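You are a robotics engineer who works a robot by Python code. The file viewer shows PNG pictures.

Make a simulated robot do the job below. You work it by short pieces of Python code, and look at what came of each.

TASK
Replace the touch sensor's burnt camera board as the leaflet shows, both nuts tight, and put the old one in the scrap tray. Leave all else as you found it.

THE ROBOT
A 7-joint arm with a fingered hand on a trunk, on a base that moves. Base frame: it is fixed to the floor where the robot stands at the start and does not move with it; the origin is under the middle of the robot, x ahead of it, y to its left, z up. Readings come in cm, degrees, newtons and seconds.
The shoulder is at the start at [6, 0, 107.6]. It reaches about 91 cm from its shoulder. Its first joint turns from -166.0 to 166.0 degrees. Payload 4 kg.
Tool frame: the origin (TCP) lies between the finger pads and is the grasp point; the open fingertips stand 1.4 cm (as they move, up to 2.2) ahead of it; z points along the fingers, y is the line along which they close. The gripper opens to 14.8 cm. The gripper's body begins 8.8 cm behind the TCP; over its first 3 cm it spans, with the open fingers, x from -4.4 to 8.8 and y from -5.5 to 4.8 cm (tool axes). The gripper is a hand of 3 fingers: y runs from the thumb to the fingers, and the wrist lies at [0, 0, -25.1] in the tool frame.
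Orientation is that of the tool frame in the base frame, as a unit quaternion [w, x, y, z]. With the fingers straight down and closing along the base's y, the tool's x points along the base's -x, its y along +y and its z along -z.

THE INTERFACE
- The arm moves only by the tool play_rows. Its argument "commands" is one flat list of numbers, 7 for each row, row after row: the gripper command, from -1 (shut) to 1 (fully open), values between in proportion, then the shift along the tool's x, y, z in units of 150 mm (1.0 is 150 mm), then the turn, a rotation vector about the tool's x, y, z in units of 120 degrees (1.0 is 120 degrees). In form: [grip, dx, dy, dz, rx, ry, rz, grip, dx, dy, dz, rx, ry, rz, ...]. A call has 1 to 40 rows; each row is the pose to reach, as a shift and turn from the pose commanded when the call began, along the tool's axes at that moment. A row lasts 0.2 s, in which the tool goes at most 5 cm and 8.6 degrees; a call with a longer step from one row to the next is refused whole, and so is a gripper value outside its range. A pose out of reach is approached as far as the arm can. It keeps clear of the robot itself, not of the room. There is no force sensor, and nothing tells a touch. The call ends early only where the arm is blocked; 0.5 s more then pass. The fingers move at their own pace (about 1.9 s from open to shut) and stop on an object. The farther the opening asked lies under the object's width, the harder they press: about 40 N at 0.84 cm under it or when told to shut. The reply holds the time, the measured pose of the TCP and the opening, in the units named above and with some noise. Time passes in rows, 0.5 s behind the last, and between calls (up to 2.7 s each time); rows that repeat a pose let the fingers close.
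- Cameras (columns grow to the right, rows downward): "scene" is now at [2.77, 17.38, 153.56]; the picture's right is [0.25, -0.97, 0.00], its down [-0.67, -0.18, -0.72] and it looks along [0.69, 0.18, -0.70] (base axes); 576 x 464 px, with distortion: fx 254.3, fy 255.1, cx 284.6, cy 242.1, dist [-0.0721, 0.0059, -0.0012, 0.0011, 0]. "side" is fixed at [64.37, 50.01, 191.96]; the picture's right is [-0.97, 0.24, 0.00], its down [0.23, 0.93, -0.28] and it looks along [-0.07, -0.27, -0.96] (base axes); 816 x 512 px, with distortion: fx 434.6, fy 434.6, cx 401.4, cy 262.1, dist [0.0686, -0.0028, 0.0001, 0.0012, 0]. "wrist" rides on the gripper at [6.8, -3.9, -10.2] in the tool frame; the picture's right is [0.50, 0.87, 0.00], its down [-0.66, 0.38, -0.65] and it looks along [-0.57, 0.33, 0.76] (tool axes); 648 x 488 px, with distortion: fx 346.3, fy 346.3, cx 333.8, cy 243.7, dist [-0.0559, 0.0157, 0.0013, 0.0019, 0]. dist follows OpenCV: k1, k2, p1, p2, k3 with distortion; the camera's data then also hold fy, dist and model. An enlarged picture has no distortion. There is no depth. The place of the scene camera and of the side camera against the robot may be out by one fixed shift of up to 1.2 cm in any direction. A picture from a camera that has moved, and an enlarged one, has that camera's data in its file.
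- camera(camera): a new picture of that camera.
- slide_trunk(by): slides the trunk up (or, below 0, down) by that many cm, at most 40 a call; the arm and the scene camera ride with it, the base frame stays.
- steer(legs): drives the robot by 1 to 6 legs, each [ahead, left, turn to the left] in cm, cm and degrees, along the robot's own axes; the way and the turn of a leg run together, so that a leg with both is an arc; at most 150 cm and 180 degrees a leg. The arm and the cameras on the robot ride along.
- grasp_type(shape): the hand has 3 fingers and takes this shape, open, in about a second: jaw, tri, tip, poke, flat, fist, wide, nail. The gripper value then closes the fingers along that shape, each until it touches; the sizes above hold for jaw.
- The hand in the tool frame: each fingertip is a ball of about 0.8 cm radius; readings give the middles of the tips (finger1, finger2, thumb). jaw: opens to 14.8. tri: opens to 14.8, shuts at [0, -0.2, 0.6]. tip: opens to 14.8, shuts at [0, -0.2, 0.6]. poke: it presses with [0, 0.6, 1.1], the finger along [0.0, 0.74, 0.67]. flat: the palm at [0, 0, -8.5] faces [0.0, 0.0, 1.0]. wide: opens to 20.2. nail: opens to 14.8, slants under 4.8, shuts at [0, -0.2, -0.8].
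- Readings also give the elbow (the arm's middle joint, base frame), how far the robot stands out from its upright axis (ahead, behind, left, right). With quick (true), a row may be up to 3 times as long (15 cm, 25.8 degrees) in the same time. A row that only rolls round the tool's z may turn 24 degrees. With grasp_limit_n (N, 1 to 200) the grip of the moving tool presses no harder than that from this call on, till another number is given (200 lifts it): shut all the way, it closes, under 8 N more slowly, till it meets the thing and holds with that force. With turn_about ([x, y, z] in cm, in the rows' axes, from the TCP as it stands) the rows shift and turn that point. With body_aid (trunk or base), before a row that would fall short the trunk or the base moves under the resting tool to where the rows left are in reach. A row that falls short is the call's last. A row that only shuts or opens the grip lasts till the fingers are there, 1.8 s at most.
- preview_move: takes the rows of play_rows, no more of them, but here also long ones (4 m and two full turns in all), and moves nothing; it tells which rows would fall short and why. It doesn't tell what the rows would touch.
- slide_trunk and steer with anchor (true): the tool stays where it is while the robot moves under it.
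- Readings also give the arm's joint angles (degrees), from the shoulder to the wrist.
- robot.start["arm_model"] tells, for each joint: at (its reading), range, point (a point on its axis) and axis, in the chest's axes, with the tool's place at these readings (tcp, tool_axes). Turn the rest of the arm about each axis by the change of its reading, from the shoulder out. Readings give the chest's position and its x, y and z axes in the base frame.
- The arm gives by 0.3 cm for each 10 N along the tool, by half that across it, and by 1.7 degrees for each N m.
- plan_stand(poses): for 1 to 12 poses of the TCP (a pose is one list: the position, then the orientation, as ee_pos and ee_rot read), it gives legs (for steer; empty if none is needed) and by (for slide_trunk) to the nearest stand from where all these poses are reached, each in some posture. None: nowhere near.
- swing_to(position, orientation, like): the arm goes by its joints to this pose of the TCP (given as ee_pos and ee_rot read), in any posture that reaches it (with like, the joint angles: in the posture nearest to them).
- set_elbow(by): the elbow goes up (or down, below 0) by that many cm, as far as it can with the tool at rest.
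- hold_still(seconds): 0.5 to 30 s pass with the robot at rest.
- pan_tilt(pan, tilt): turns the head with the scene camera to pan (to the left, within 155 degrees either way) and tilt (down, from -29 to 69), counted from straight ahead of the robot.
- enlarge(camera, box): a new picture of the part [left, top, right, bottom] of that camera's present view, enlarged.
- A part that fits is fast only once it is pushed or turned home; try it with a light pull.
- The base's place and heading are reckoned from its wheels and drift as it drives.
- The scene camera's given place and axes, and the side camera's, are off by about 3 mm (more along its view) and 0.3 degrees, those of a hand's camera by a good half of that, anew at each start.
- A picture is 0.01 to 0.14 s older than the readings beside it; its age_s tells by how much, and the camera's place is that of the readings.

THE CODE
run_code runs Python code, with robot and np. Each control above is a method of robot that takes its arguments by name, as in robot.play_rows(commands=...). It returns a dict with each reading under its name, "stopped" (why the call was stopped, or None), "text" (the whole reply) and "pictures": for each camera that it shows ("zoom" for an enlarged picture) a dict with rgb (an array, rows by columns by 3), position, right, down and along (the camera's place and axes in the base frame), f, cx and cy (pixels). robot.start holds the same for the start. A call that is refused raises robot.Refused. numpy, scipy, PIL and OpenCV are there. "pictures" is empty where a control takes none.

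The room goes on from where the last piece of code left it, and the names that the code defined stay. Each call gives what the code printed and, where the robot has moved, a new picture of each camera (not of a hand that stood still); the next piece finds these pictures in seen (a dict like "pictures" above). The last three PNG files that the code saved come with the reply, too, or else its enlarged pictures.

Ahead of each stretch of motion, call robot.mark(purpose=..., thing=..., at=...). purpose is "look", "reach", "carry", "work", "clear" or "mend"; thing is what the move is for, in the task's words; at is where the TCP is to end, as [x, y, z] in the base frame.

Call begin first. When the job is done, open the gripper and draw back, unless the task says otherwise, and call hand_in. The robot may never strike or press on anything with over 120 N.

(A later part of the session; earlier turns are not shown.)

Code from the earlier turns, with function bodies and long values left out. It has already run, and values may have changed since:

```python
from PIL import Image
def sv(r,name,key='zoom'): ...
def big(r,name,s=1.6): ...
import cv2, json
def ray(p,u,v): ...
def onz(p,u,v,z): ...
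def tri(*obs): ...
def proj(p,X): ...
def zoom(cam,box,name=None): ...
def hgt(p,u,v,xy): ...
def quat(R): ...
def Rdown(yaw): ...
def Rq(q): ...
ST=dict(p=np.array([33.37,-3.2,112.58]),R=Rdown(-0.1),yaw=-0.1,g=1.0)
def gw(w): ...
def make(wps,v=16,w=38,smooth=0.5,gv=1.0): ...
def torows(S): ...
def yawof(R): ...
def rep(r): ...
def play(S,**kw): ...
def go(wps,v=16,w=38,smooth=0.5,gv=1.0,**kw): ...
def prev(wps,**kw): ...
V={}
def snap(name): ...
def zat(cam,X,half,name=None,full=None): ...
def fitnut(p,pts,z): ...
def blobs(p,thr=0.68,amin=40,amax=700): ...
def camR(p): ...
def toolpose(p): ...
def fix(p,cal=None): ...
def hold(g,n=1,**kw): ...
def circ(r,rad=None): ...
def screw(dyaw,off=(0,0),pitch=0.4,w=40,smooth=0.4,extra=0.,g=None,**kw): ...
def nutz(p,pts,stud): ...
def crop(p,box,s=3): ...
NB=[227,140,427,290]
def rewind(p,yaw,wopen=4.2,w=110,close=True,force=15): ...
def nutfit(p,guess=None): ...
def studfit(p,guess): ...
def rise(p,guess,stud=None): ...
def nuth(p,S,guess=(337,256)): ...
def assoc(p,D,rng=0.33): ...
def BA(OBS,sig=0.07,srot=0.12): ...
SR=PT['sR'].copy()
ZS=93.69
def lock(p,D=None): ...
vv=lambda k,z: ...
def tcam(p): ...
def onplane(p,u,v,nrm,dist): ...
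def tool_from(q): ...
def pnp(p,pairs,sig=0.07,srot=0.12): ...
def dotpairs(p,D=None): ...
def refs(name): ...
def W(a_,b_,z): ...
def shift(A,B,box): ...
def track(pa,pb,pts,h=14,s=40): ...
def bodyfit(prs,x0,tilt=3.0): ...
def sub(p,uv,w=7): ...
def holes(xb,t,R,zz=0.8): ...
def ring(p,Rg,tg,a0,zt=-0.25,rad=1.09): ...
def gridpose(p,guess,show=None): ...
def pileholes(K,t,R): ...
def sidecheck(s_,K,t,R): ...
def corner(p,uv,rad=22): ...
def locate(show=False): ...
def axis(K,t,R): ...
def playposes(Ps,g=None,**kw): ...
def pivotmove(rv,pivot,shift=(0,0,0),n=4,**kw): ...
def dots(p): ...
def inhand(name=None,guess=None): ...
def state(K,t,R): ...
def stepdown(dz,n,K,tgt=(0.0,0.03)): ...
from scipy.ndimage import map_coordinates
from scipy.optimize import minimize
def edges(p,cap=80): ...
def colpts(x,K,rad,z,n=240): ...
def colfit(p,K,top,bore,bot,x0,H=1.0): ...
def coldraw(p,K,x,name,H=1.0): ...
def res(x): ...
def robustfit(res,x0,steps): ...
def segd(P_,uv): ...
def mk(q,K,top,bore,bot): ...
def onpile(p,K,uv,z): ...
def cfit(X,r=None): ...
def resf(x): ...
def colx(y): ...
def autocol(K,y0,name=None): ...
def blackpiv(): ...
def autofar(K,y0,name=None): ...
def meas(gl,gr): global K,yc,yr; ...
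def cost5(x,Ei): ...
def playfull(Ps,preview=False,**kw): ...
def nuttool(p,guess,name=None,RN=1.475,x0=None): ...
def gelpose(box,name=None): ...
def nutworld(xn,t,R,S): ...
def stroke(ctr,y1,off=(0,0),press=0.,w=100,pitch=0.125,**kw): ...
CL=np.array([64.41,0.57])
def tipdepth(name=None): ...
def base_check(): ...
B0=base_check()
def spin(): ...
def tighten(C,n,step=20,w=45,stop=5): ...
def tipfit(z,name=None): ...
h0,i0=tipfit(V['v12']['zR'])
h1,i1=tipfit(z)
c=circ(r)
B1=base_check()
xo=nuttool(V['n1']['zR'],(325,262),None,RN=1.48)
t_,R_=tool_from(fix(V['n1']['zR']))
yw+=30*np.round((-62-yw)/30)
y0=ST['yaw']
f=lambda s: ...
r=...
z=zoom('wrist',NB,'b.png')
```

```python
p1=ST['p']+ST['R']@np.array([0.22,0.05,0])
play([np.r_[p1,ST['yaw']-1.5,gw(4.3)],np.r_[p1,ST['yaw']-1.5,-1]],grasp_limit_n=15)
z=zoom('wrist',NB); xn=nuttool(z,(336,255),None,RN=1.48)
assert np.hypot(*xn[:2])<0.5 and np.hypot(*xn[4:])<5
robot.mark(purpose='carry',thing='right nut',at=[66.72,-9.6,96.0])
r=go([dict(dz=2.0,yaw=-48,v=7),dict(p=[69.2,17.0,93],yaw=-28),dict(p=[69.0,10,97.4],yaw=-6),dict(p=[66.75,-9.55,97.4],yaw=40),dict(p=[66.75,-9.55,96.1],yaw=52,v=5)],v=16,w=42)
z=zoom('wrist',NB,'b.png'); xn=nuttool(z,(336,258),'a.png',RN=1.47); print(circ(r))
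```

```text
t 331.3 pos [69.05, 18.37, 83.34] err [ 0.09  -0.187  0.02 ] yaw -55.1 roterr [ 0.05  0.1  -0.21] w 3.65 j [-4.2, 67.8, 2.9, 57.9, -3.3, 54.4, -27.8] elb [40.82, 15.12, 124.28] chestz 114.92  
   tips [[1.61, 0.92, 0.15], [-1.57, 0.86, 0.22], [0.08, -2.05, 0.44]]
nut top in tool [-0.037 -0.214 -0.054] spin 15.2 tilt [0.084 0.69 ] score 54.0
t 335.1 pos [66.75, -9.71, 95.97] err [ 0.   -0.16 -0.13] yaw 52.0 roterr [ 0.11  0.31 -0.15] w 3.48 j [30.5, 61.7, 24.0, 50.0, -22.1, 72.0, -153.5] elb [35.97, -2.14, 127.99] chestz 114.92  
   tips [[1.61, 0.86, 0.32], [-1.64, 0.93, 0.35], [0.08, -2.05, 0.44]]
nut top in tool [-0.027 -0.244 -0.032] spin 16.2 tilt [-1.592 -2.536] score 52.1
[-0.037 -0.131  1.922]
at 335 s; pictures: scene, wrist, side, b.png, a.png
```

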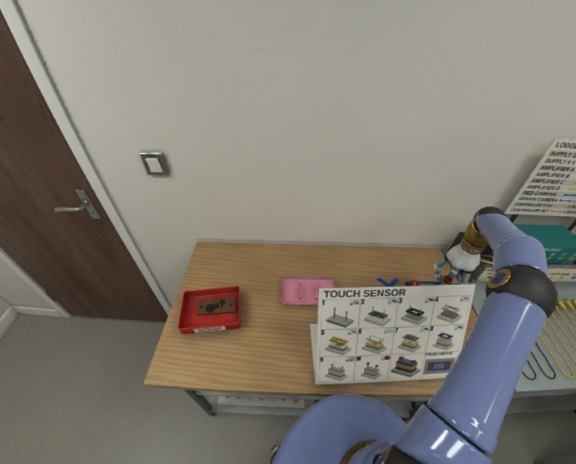

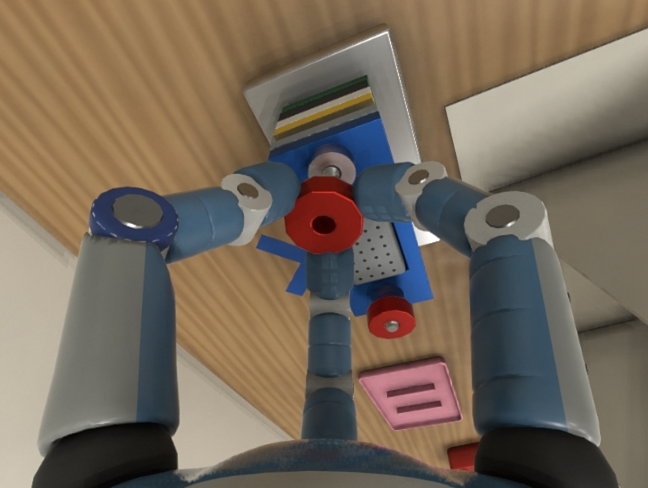

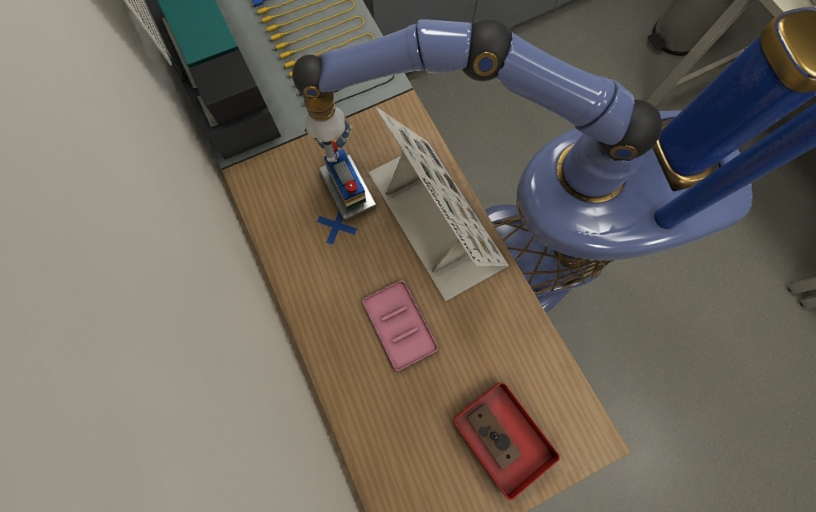

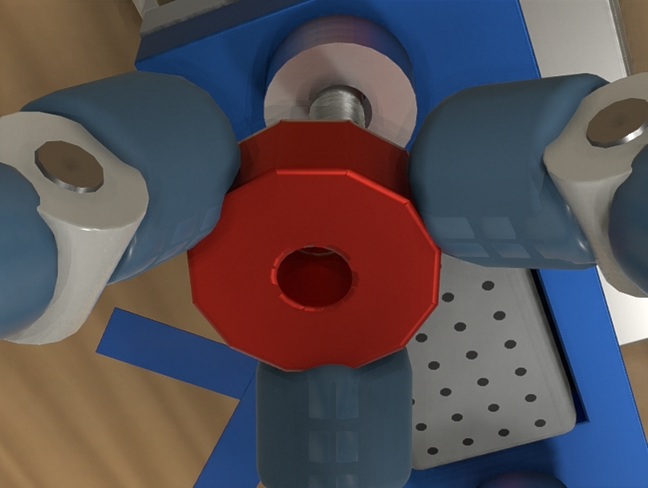

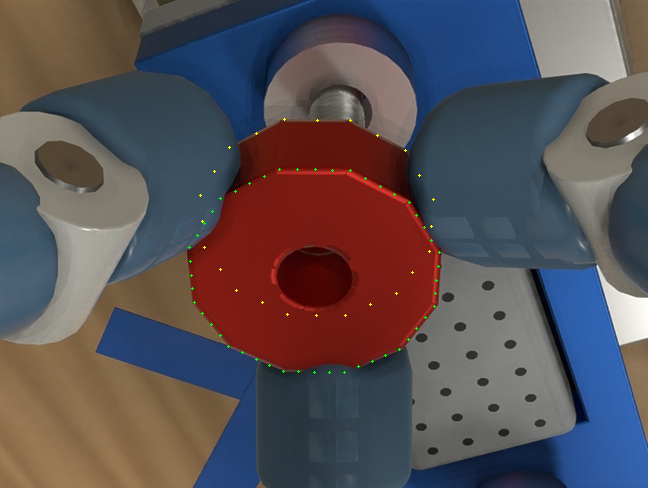

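```python
def nutlevel(z):
    q=tcam(z); E=edges(z,60); Ef=cv2.GaussianBlur(E,(0,0),0.6); Eb=cv2.GaussianBlur(E,(0,0),2.5)
    def poly(x):
        an=np.radians(x[3]+30*np.arange(13)); Vt=np.c_[x[0]+x[2]*np.cos(an),x[1]+x[2]*np.sin(an),np.zeros(13)]
        s=np.linspace(0,1,12,endpoint=False)[:,None,None]; return proj(q,(Vt[:-1]*(1-s)+Vt[1:]*s).reshape(-1,3))
    cost=lambda x,Ei:-map_coordinates(Ei,poly(x).T[::-1],order=1).mean(); best=None
    for an in (0,8,15,22):
      for dx in (-0.15,0.15):
        x=np.array([dx,dx,1.47,an])
        for Ei,s in ((cv2.GaussianBlur(E,(0,0),6),2),(Eb,1),(Ef,0.3)):
            o=minimize(cost,x,args=(Ei,),method='Nelder-Mead',options=dict(initial_simplex=x+s*np.vstack([np.zeros(4),np.diag([.05,.05,.02,4])]),xatol=1e-3,fatol=1e-2)); x=o.x
        if best is None or o.fun<best.fun: best=o
    x=best.x; c=q['position']+(np.array([x[0],x[1],0])-q['position'])*1.49/x[2]; print('level fit',x,c); return c
cn=nutlevel(z)
t,R=gelpose([330,205,450,295],'c.png'); d=nutworld(cn,t,R,SR); nutworld(xn,t,R,SR); nutworld(np.r_[circ(r)[:2],0],t,R,SR)
q=tcam(z); im=z['rgb'].copy(); an=np.linspace(0,2*np.pi,40)
for rad,zz_,c in ((0.4,92.0,(0,255,0)),(1.1,92.0,(255,255,0)),(0.29,ZS,(0,255,255))):
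    for u,v in proj(q,(np.c_[SR[0]+rad*np.cos(an),SR[1]+rad*np.sin(an),np.full(40,zz_)]-t)@R): cv2.circle(im,(int(round(u)),int(round(v))),1,c,-1)
Image.fromarray(im).save('a.png')
```

```text
level fit [ -0.03   -0.232   1.499 -15.692] [ 0.014 -0.255 -0.064]
dots 19 rms 0.11 tool [66.827 -9.601 95.961] tool-cmd [ 0.077 -0.051 -0.139] rot [ 0.204  0.186 -0.008]
nut top - stud tip [ 0.23  -0.184  2.329]
nut top - stud tip [ 0.247 -0.144  2.298]
nut top - stud tip [ 0.164 -0.067  2.266]
at 335 s; pictures: c.png, a.png
```

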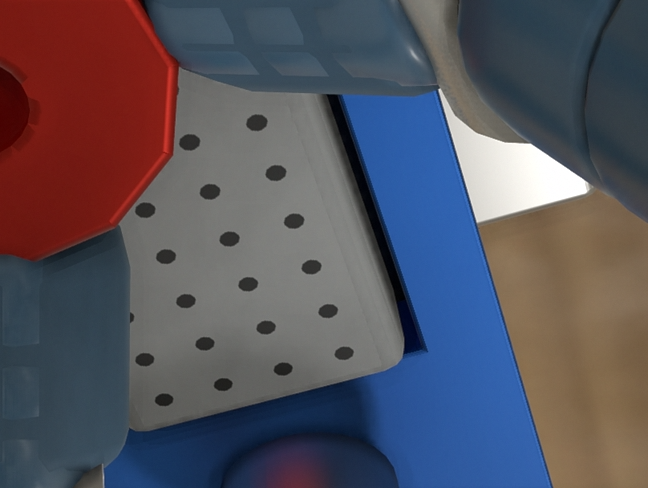

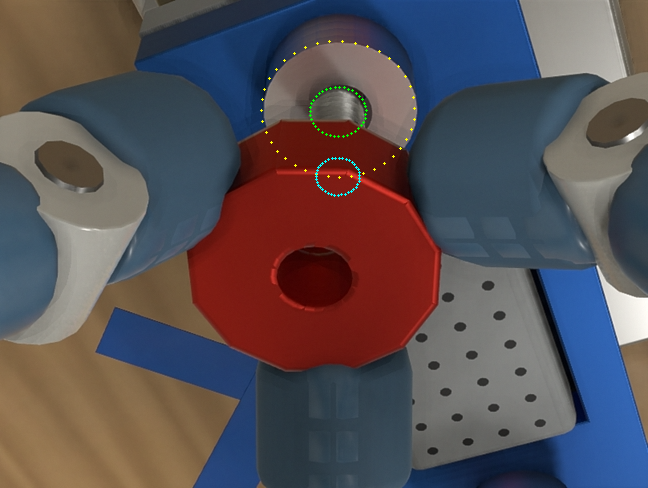

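```python
p1=ST['p']+[-0.23,0.15,0]
r=go([dict(p=p1+[0,0,-0.5],v=2.5),dict(p=p1+[0,0,-0.9],v=2)],smooth=0.3)
z=zoom('wrist',NB,'b.png'); cn=nutlevel(z); t,R=gelpose([330,215,450,305]); d=nutworld(cn,t,R,SR)
```

```text
t 336.1 pos [66.48, -9.58, 95.08] err [-0.04 -0.18 -0.12] yaw 52.0 roterr [ 0.05  0.15 -0.15] w 3.5 j [30.7, 61.5, 23.8, 52.1, -22.2, 70.2, -153.0] elb [35.51, -1.97, 127.74] chestz 114.92  
   tips [[1.61, 0.86, 0.32], [-1.64, 0.93, 0.35], [0.08, -2.05, 0.44]]
level fit [-0.032 -0.242  1.5   42.519] [ 0.017 -0.267 -0.071]
dots 18 rms 0.09 tool [66.545 -9.448 95.125] tool-cmd [ 0.025 -0.048 -0.075] rot [ 0.156  0.14  -0.155]
nut top - stud tip [-0.044 -0.041  1.5  ]
at 336 s; pictures: scene, wrist, side, b.png
```

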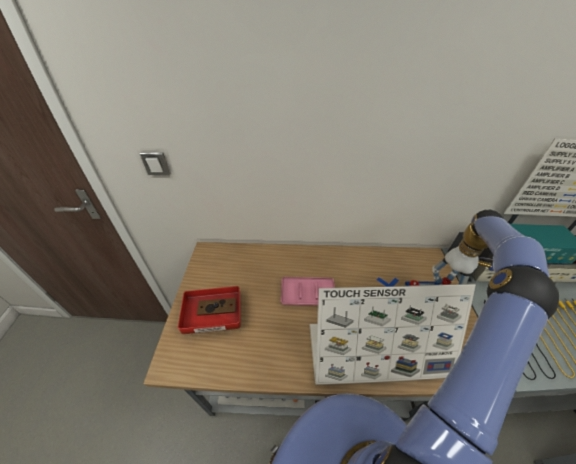

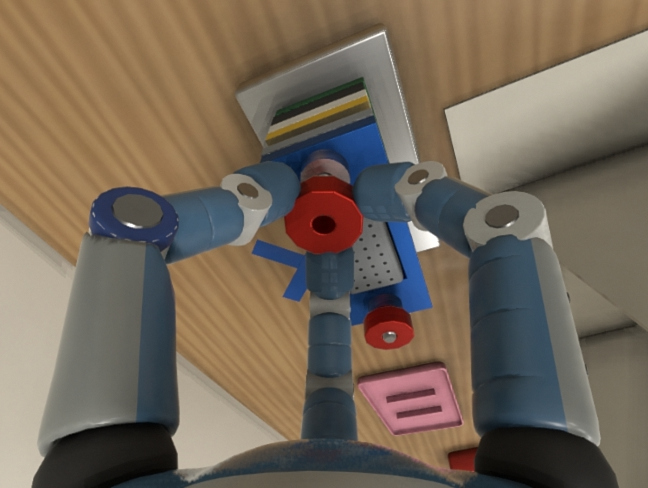

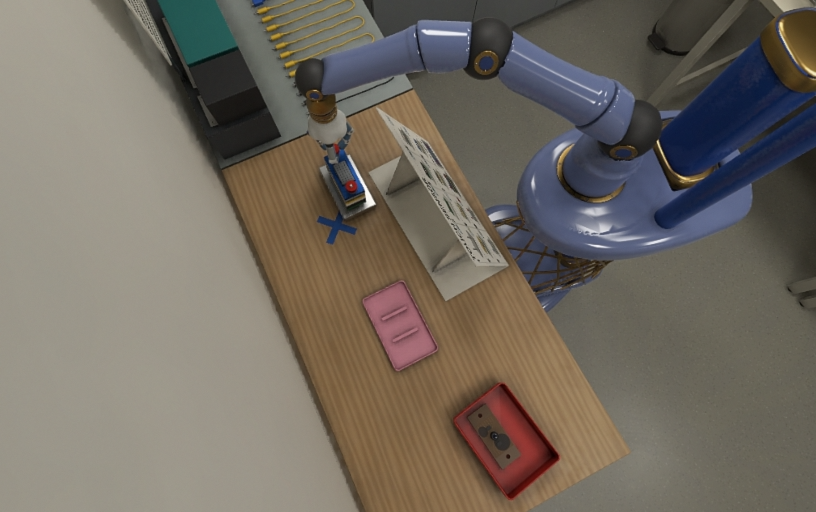

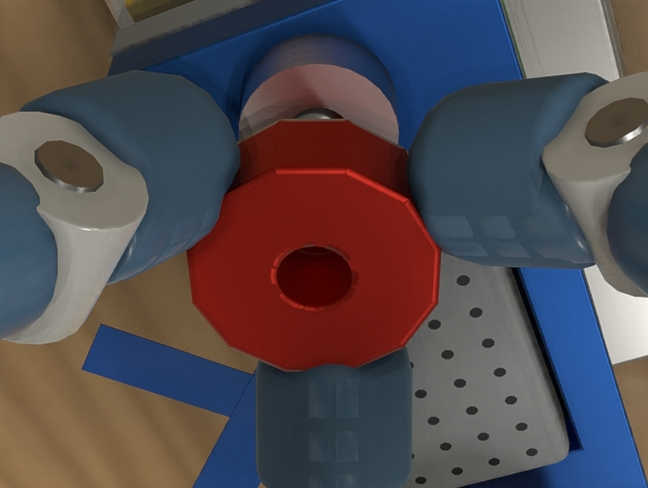

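```python
robot.mark(purpose='work',thing='right nut',at=[66.7,-9.6,93.5])
r=go([dict(p=ST['p']+[0.03,0.03,-1.33],v=2)],smooth=0.3)
z=zoom('wrist',NB,'b.png'); h,im=tipfit(z); t,R=gelpose([330,225,450,315]); nutworld(nutlevel(z),t,R,SR)
zoom('wrist',[290,195,360,248],'a.png');
```

```text
t 337.3 pos [66.47, -9.45, 93.85] err [-0.08 -0.08 -0.02] yaw 52.0 roterr [ 0.    0.26 -0.15] w 3.47 j [30.6, 62.5, 23.6, 52.2, -22.4, 69.0, -152.7] elb [36.01, -2.03, 127.22] chestz 114.93  
   tips [[1.61, 0.86, 0.32], [-1.64, 0.93, 0.35], [0.02, -2.18, 0.38]]
tip above nut -0.223 side 0.00 score 58.6 | r 1.487 spin 15.2 world angle 6.6
dots 22 rms 0.42 tool [66.612 -9.439 93.922] tool-cmd [ 0.062 -0.069  0.052] rot [ 0.139  0.155 -0.151]
level fit [-0.013 -0.255  1.487 15.149] [-0.026 -0.249  0.02 ]
nut top - stud tip [0.035 0.014 0.207]
at 337 s; pictures: scene, wrist, side, b.png, a.png
```

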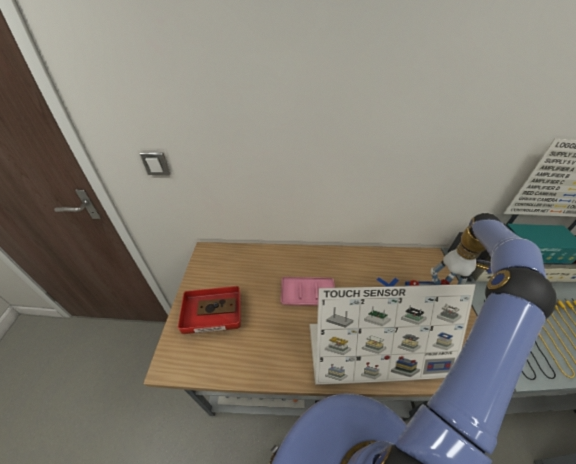

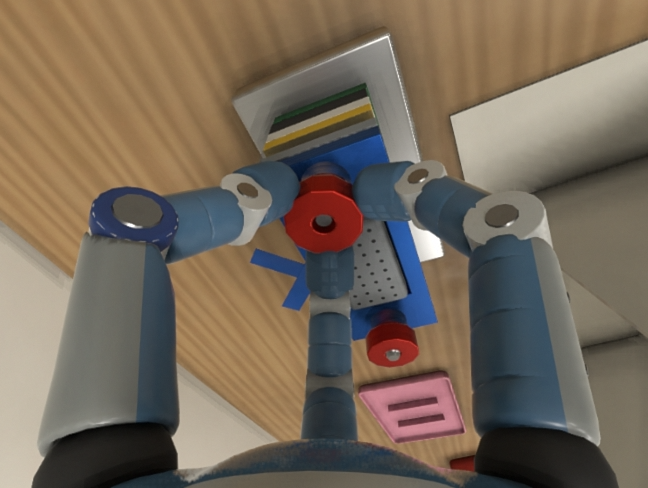

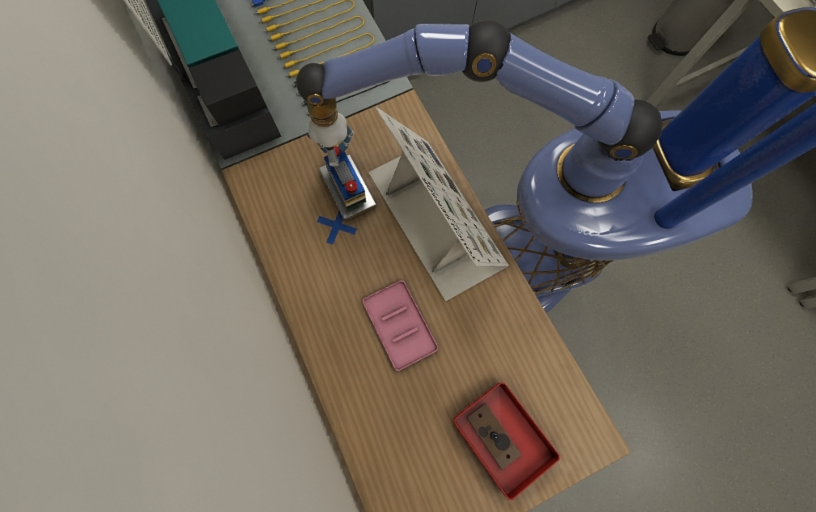

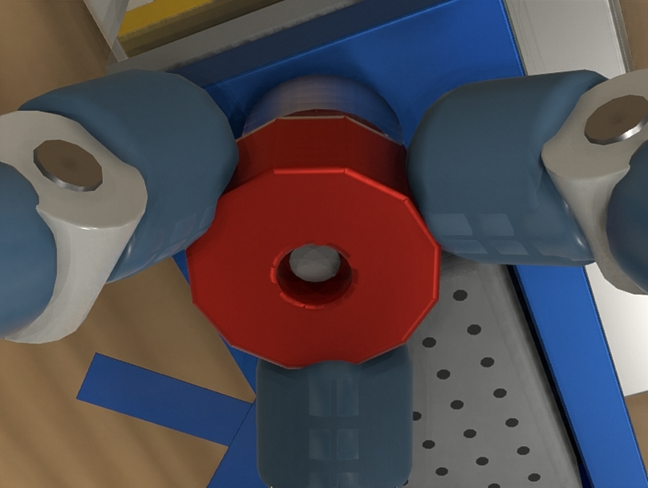

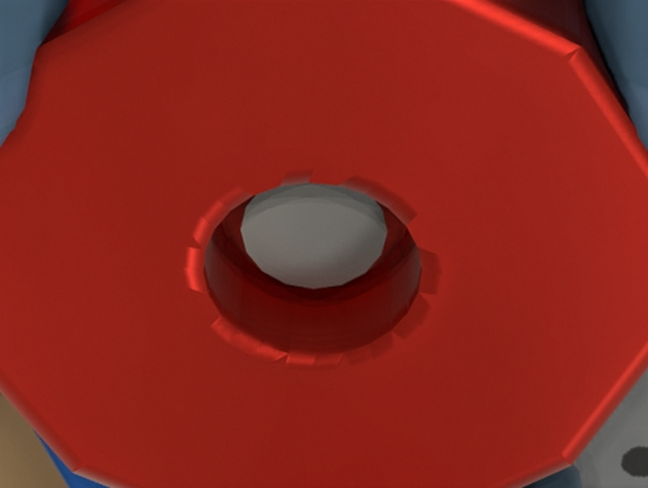

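```python
CR=np.array([66.73,-9.56])
r=stroke(CR,-278,off=(-0.03,-0.22),press=0.08,w=90)
z=zoom('wrist',NB,'b.png'); h,im=tipfit(z)
```

```text
t 342.0 pos [66.58, -9.73, 93.9] err [ 0.072 -0.171  0.225] yaw -278.0 roterr [-0.15  0.17 -0.19] w 3.48 j [6.4, 64.8, -34.9, 52.1, 33.0, 71.1, 153.1] elb [39.61, 6.76, 126.76] chestz 114.92  
   tips [[1.61, 0.86, 0.32], [-1.64, 0.93, 0.35], [-0.03, -2.05, 0.41]]
tip above nut -0.136 side 0.02 score 59.7 | r 1.479 spin 10.9 world angle 10.9
at 342 s; pictures: scene, wrist, side, b.png
```

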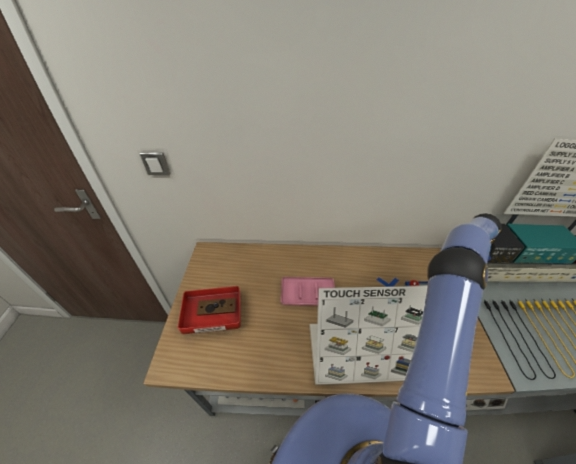

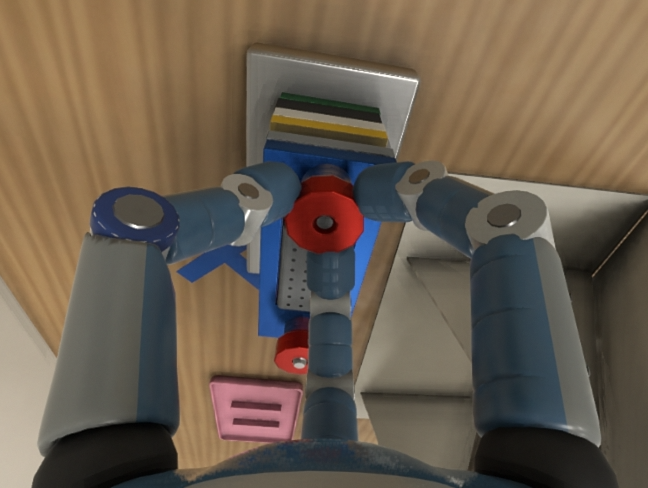

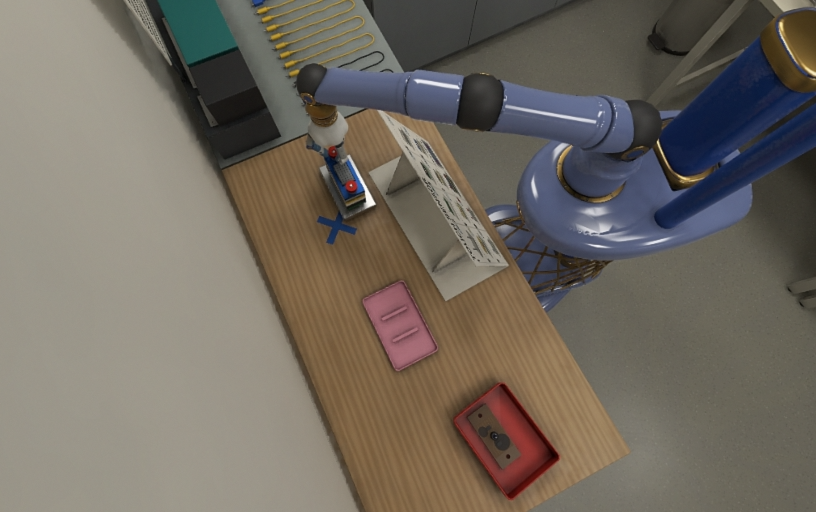

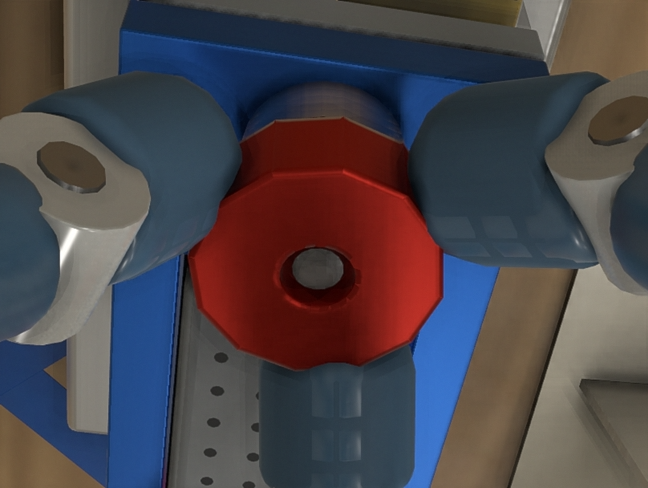

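```python
for i in range(3):
    r=rewind(np.r_[CR,ZS-h-0.03],52); c=circ(r); OFF=np.clip(c[:2],-0.12,0.12)
    r=stroke(CR,-278,off=OFF,w=105)
    z=zoom('wrist',NB,'b.png'); h2,im=tipfit(z)
    if h2-h<0.06: print('little advance'); h=h2; break
    h=h2
```

```text
t 348.1 pos [66.64, -9.82, 93.69] err [-0.09  -0.26  -0.106] yaw 52.0 roterr [-0.2   0.16 -0.2 ] w 2.41 j [30.4, 63.2, 23.5, 51.1, -22.5, 69.5, -152.9] elb [36.19, -2.47, 127.38] chestz 114.89  
   tips [[1.69, 1.04, 0.53], [-1.65, 1.03, 0.56], [-0.05, -1.94, 0.53]]
t 352.3 pos [66.93, -9.68, 93.63] err [ 0.182 -0.141 -0.051] yaw -278.0 roterr [-0.09 -0.08 -0.6 ] w 2.25 j [6.5, 65.1, -34.7, 51.6, 33.0, 70.9, 153.7] elb [39.57, 6.72, 126.38] chestz 114.85  
   tips [[1.65, 0.97, 0.61], [-1.65, 1.03, 0.56], [0.04, -1.86, 0.62]]
tip above nut -0.035 side 0.02 score 59.9 | r 1.507 spin 9.2 world angle 12.2
t 358.4 pos [66.74, -9.57, 93.6] err [ 0.01  -0.01  -0.095] yaw 52.0 roterr [ 0.11  0.31 -0.05] w 2.5 j [30.4, 63.2, 23.5, 51.1, -22.5, 69.5, -153.1] elb [36.1, -2.32, 126.9] chestz 114.89  
   tips [[1.65, 1.01, 0.59], [-1.65, 1.03, 0.56], [0.03, -1.99, 0.63]]
t 362.7 pos [66.86, -9.46, 93.46] err [ 0.164  0.102 -0.121] yaw -278.0 roterr [-0.09 -0.08 -0.44] w 2.54 j [6.5, 65.2, -34.8, 51.7, 33.3, 71.0, 153.5] elb [39.91, 7.01, 126.29] chestz 114.9  
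   tips [[1.66, 1.03, 0.53], [-1.6, 0.99, 0.41], [0.03, -1.89, 0.47]]
tip above nut 0.070 side 0.01 score 59.7 | r 1.512 spin 7.3 world angle 14.3
t 368.8 pos [66.71, -9.6, 93.56] err [-0.02 -0.04 -0.03] yaw 52.0 roterr [-0.15  0.31 -0.05] w 2.7 j [30.3, 63.2, 23.5, 51.3, -22.6, 69.3, -152.9] elb [36.37, -2.34, 127.21] chestz 114.85  
   tips [[1.66, 1.03, 0.53], [-1.6, 0.99, 0.41], [0.02, -1.96, 0.47]]
t 373.0 pos [66.68, -9.53, 93.33] err [-0.029 -0.016 -0.145] yaw -278.0 roterr [ 0.25  0.06 -0.19] w 2.54 j [6.5, 65.1, -34.8, 52.0, 33.4, 71.1, 152.9] elb [39.8, 7.07, 125.99] chestz 114.85  
   tips [[1.74, 0.96, 0.53], [-1.66, 0.94, 0.61], [0.02, -1.96, 0.47]]
tip above nut 0.186 side 0.01 score 54.5 | r 1.497 spin 6.6 world angle 15.3
at 373 s; pictures: scene, wrist, side, b.png
```

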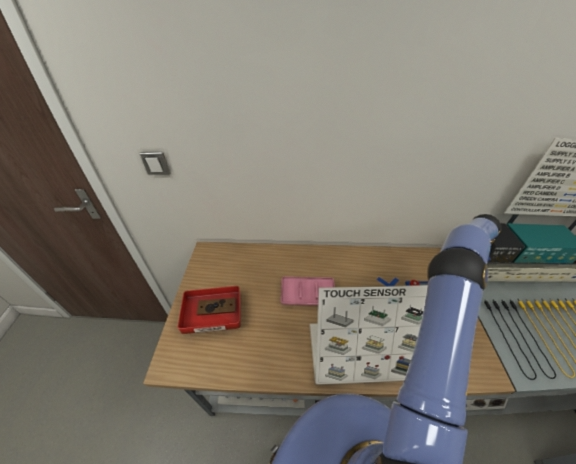

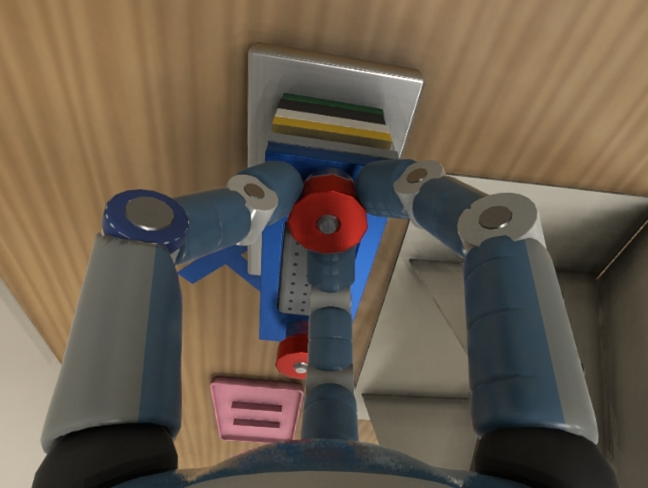

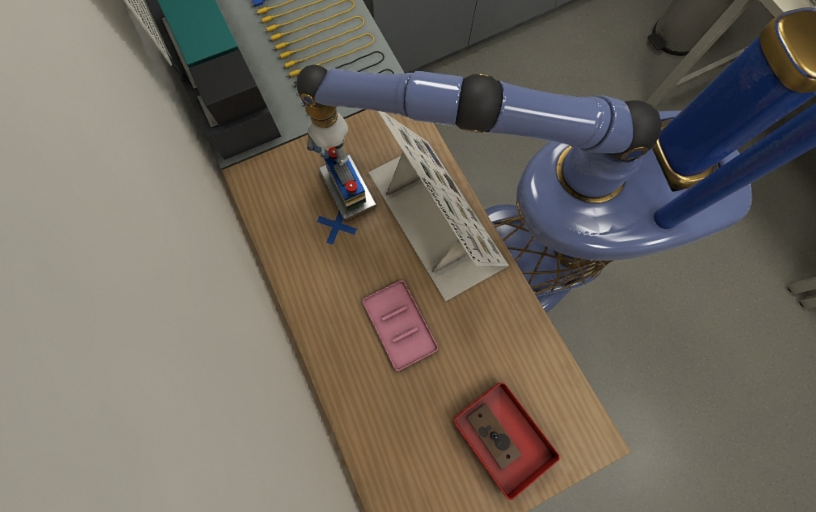

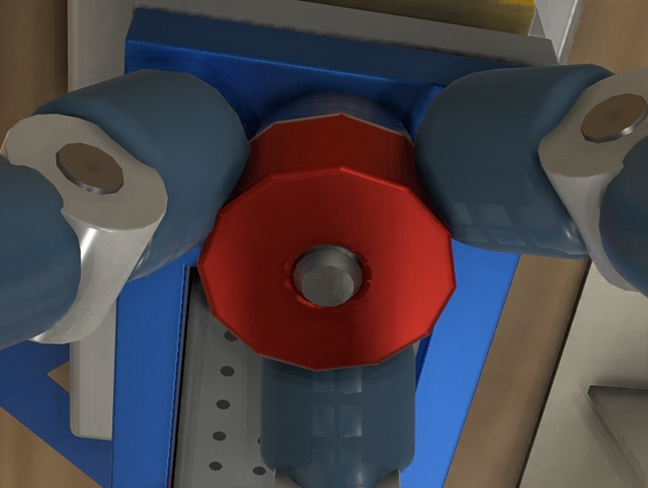

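```python
r=rewind(np.r_[CR,93.46],0); c=circ(r); OFF=np.clip(c[:2],-0.12,0.12); spin()
r=stroke(CR,-155,off=OFF,w=95); tipfit(zoom('wrist',NB))
r=tighten(CR,4,step=22,stop=12)
h,im=tipfit(zoom('wrist',NB,'c.png'))
B1=base_check(); Image.fromarray(np.hstack([B0['rgb'],B1['rgb']])).save('b.png')
```

```text
t 379.5 pos [66.76, -9.61, 93.36] err [ 0.03 -0.05 -0.1 ] yaw 0.0 roterr [ 0.23 -0.11 -0.34] w 2.4 j [26.4, 62.2, 13.4, 51.5, -12.7, 67.5, -105.0] elb [37.08, -1.03, 127.61] chestz 115.05  
   tips [[1.84, 1.0, 0.64], [-1.54, 0.98, 0.46], [-0.13, -2.0, 0.57]]
   spin 14.6 [-0.048 -0.007  1.521] 40.0
t 382.3 pos [66.77, -9.8, 93.44] err [ 0.131 -0.152  0.034] yaw -155.0 roterr [ 0.25 -0.06 -0.29] w 2.28 j [14.6, 62.2, -14.7, 51.8, 14.3, 67.4, 37.9] elb [38.31, 3.45, 127.75] chestz 115.05  
   tips [[1.74, 0.91, 0.56], [-1.55, 1.05, 0.5], [-0.13, -2.0, 0.57]]
tip above nut 0.207 side -0.02 score 59.9 | r 1.490 spin 5.4 world angle 19.3
   spin 5.2 [ 0.03  -0.032  1.486] 40.0
t 383.5 pos [66.75, -9.76, 93.43] err [ 0.138 -0.153  0.031] yaw -177.0 roterr [ 0.12 -0.23  0.21] w 2.31 j [12.9, 62.3, -18.5, 52.4, 17.9, 67.4, 58.0] elb [38.59, 4.05, 127.75] chestz 115.05  
   tips [[1.7, 0.94, 0.55], [-1.55, 1.05, 0.5], [-0.04, -1.84, 0.6]]
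   spin 7.7 [ 0.059 -0.045  1.498] 39.8
   step lag -2.5 total -2.5
t 384.7 pos [66.7, -9.79, 93.32] err [ 0.097 -0.23  -0.071] yaw -199.0 roterr [-0.26 -0.19 -0.  ] w 2.31 j [11.0, 62.7, -22.6, 52.7, 21.5, 67.6, 78.6] elb [38.83, 5.26, 127.36] chestz 115.05  
   tips [[1.66, 0.87, 0.62], [-1.45, 1.02, 0.59], [-0.01, -1.94, 0.57]]
   spin 7.2 [ 0.037 -0.042  1.498] 40.0
   step lag 0.5 total -2.0
t 385.9 pos [66.67, -9.77, 93.33] err [ 0.058 -0.258 -0.053] yaw -221.0 roterr [0.   0.   0.14] w 2.31 j [9.7, 63.6, -26.2, 52.2, 25.1, 68.7, 98.9] elb [39.19, 5.65, 127.2] chestz 115.05  
   tips [[1.66, 0.87, 0.62], [-1.58, 0.99, 0.61], [-0.01, -1.94, 0.57]]
   spin 4.8 [ 0.033 -0.061  1.499] 40.0
   step lag 2.4 total 0.4
t 387.3 pos [66.75, -9.72, 93.32] err [ 0.111 -0.248 -0.056] yaw -243.0 roterr [-0.04  0.16  0.17] w 2.3 j [8.3, 64.3, -29.8, 52.0, 28.5, 69.5, 119.5] elb [39.15, 6.24, 126.61] chestz 115.05  
   tips [[1.66, 0.87, 0.62], [-1.67, 0.9, 0.6], [-0.01, -1.94, 0.57]]
   spin 5.6 [ 0.037 -0.037  1.493] 40.0
   step lag -0.8 total -0.4
tip above nut 0.242 side -0.02 score 59.9 | r 1.491 spin 5.5 world angle 21.8
at 387 s; pictures: scene, wrist, side, a.png, c.png, b.png
```

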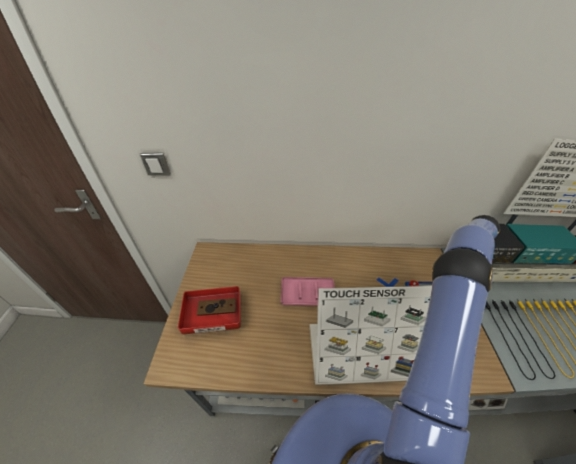

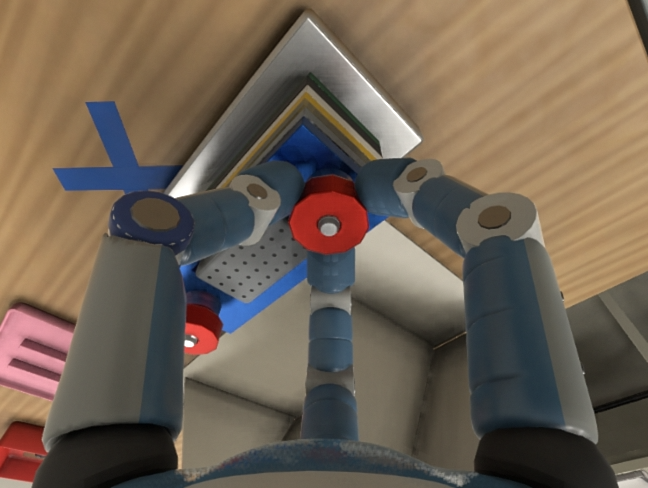

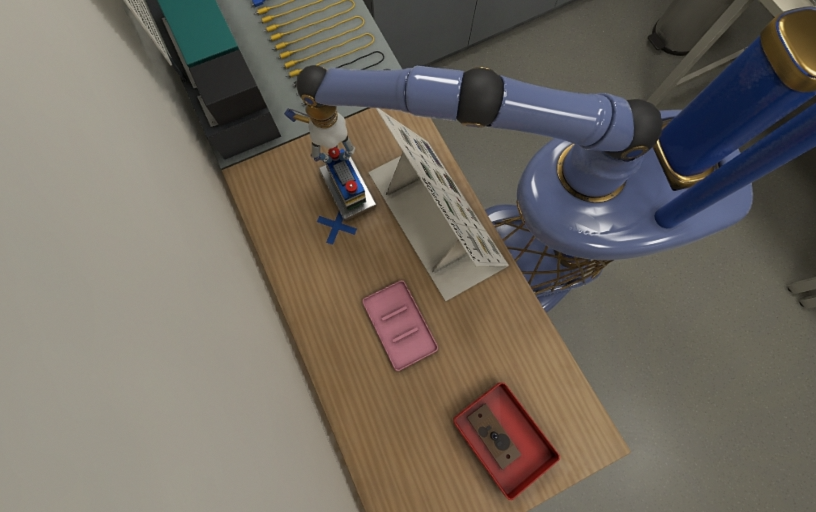

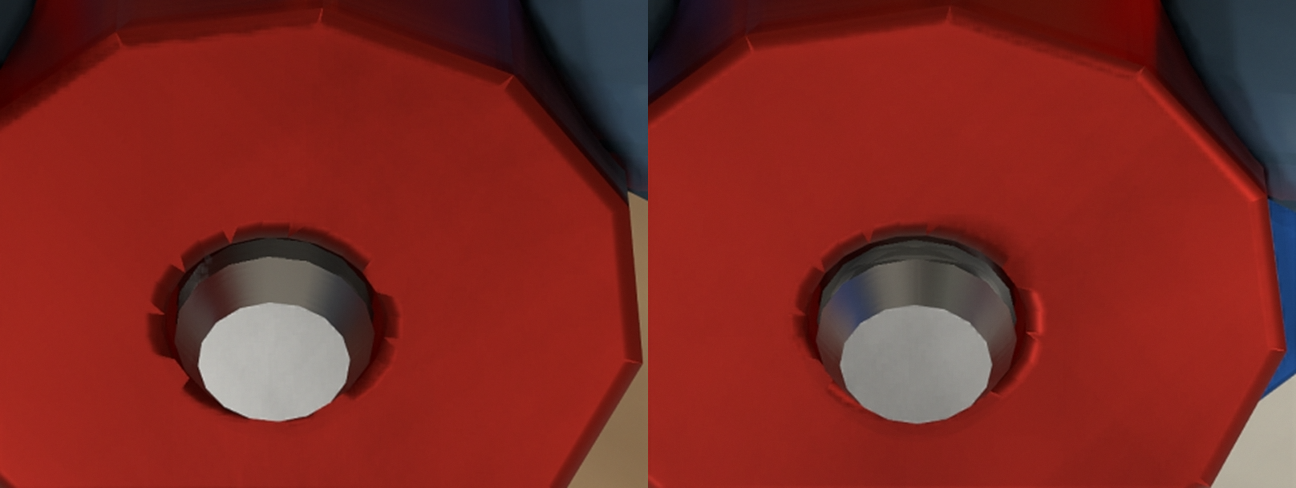

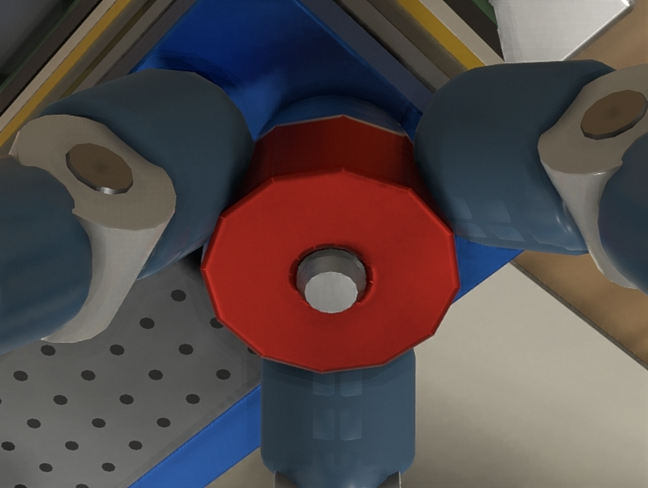

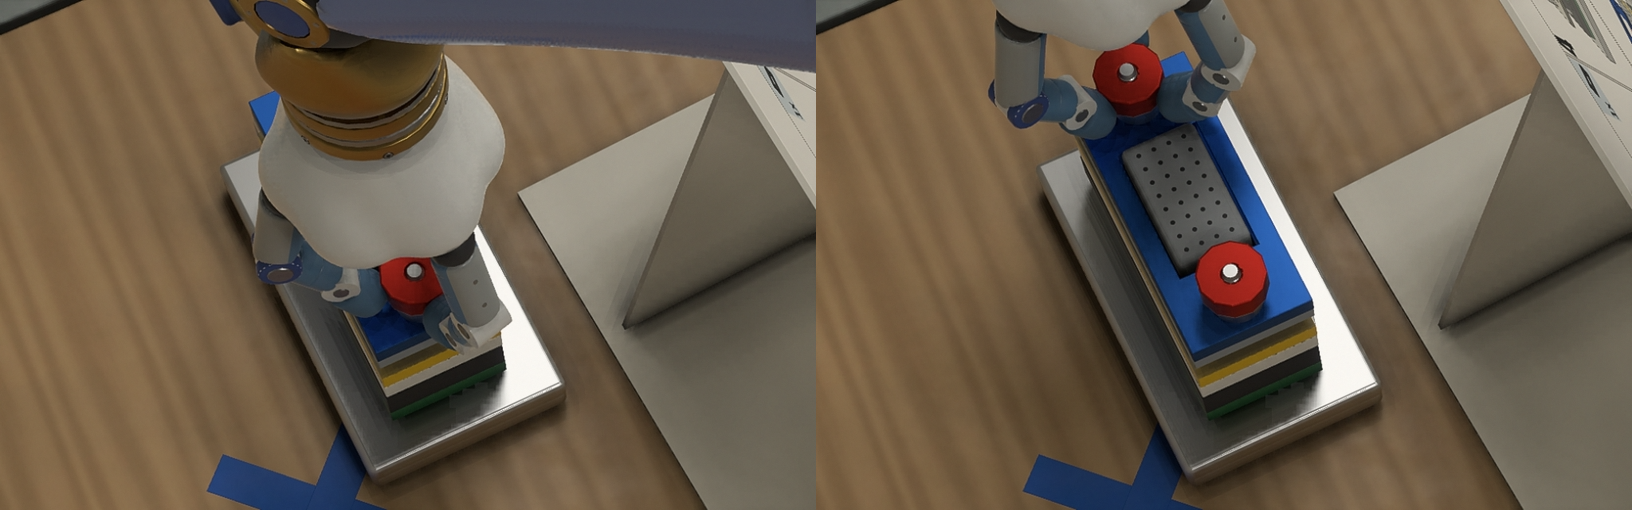

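```python
r=tighten(CR,2,step=18,stop=12)
h,im=tipfit(zoom('wrist',NB,'c.png'))
```

```text
spin 5.1 [ 0.036 -0.035  1.493] 40.0
t 388.8 pos [66.75, -9.68, 93.32] err [ 0.079 -0.232 -0.049] yaw -261.0 roterr [0.07 0.09 0.08] w 2.32 j [7.2, 65.0, -32.7, 51.9, 31.3, 70.3, 136.6] elb [39.94, 6.33, 126.75] chestz 115.05  
   tips [[1.66, 0.87, 0.62], [-1.59, 0.89, 0.56], [-0.01, -1.94, 0.57]]
   spin 3.5 [ 0.076 -0.04   1.488] 40.0
   step lag 1.6 total 1.6
t 390.3 pos [67.13, -9.44, 93.48] err [ 0.422 -0.005  0.117] yaw -279.0 roterr [-0.15  0.17  0.24] w 2.17 j [6.3, 66.0, -35.5, 50.8, 33.9, 71.4, 154.0] elb [39.93, 6.92, 126.09] chestz 115.01  
   tips [[1.99, 1.08, 0.64], [-1.48, -0.6, 0.13], [0.03, -1.72, 0.51]]
   spin 25.4 [0.204 0.231 1.475] 37.3
   step lag 8.1 total 9.7
tip above nut 0.287 side 0.01 score 60.0 | r 1.486 spin 26.0 world angle 25.1
at 390 s; pictures: scene, wrist, side, a.png, c.png
```

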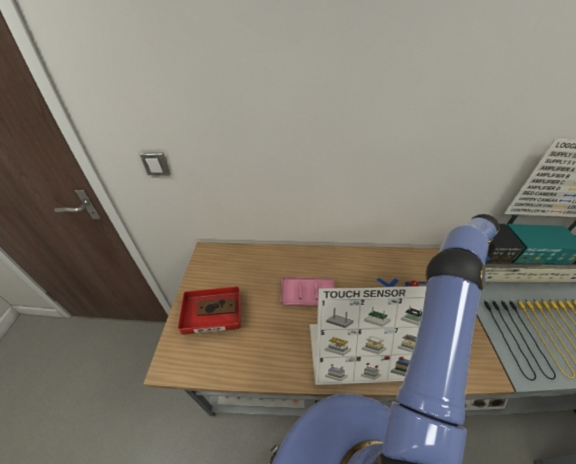

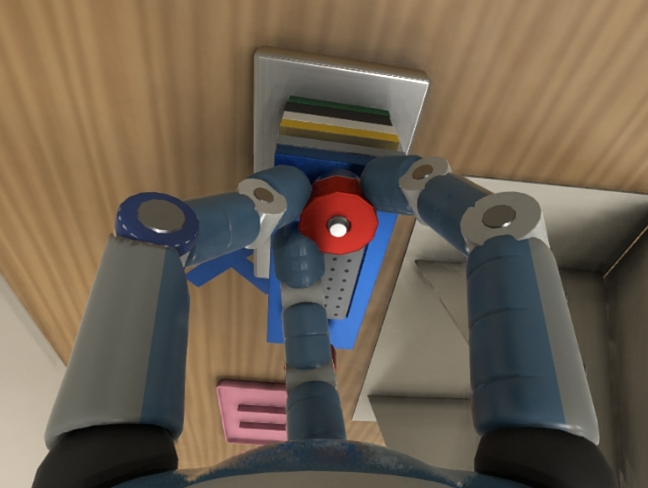

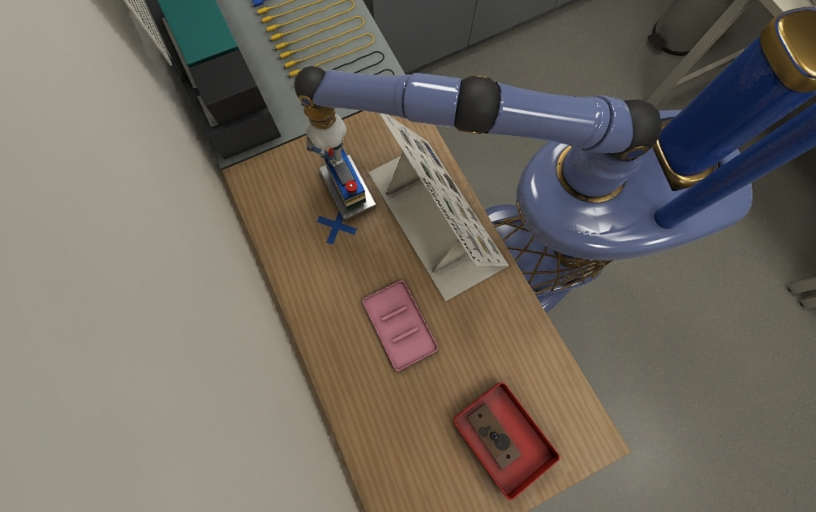

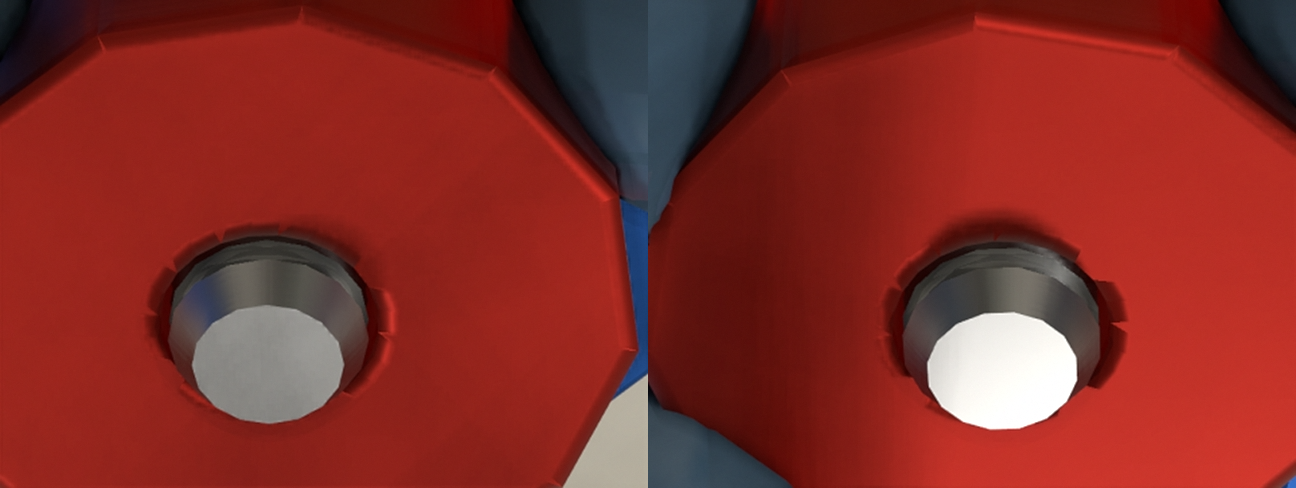

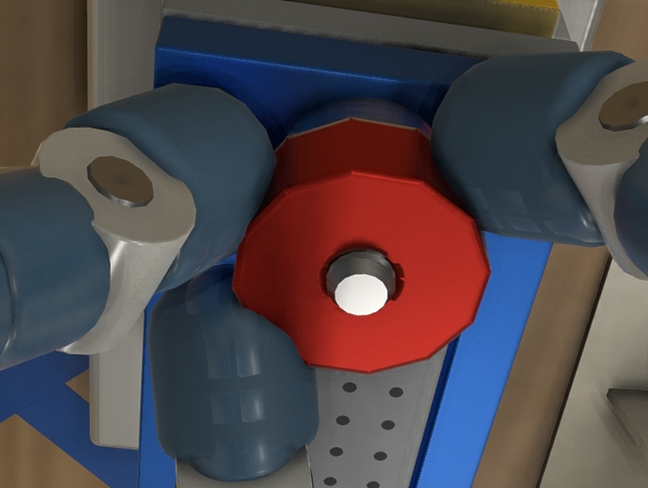

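```python
r=rewind(np.r_[CR+[0.03,0],93.42],-200); c=circ(r); OFF=np.clip(c[:2],-0.12,0.12); tipfit(zoom('wrist',NB))
r=tighten(CR+[0.03,0],3,step=18,stop=10)
h,im=tipfit(zoom('wrist',NB,'c.png'))
B1=base_check(); Image.fromarray(np.hstack([B0['rgb'],B1['rgb']])).save('b.png')
```

```text
t 394.3 pos [66.71, -9.41, 93.38] err [-0.05  0.15 -0.04] yaw -200.0 roterr [ 0.02  0.11 -0.39] w 2.4 j [11.3, 63.1, -21.8, 51.6, 20.7, 68.5, 80.6] elb [39.12, 4.81, 127.19] chestz 115.0  
   tips [[1.82, 1.03, 0.46], [-1.75, 0.84, 0.65], [0.0, -1.77, 0.5]]
tip above nut 0.267 side 0.01 score 59.9 | r 1.487 spin 15.0 world angle 24.8
   spin 14.1 [0.059 0.204 1.49 ] 40.0
t 395.8 pos [66.76, -9.5, 93.3] err [-0.014 -0.081 -0.114] yaw -218.0 roterr [-0.18 -0.18  0.19] w 2.47 j [10.0, 63.3, -24.8, 52.2, 23.6, 68.3, 96.9] elb [38.92, 5.76, 127.18] chestz 115.0  
   tips [[1.98, 0.69, 0.46], [-1.51, 1.33, 0.53], [0.09, -1.78, 0.46]]
   spin 25.7 [0.073 0.242 1.494] 40.0
   step lag 18.4 total 18.4
tip above nut 0.246 side -0.01 score 52.8 | r 1.491 spin 27.3 world angle 24.9
at 396 s; pictures: scene, wrist, side, a.png, c.png, b.png
```

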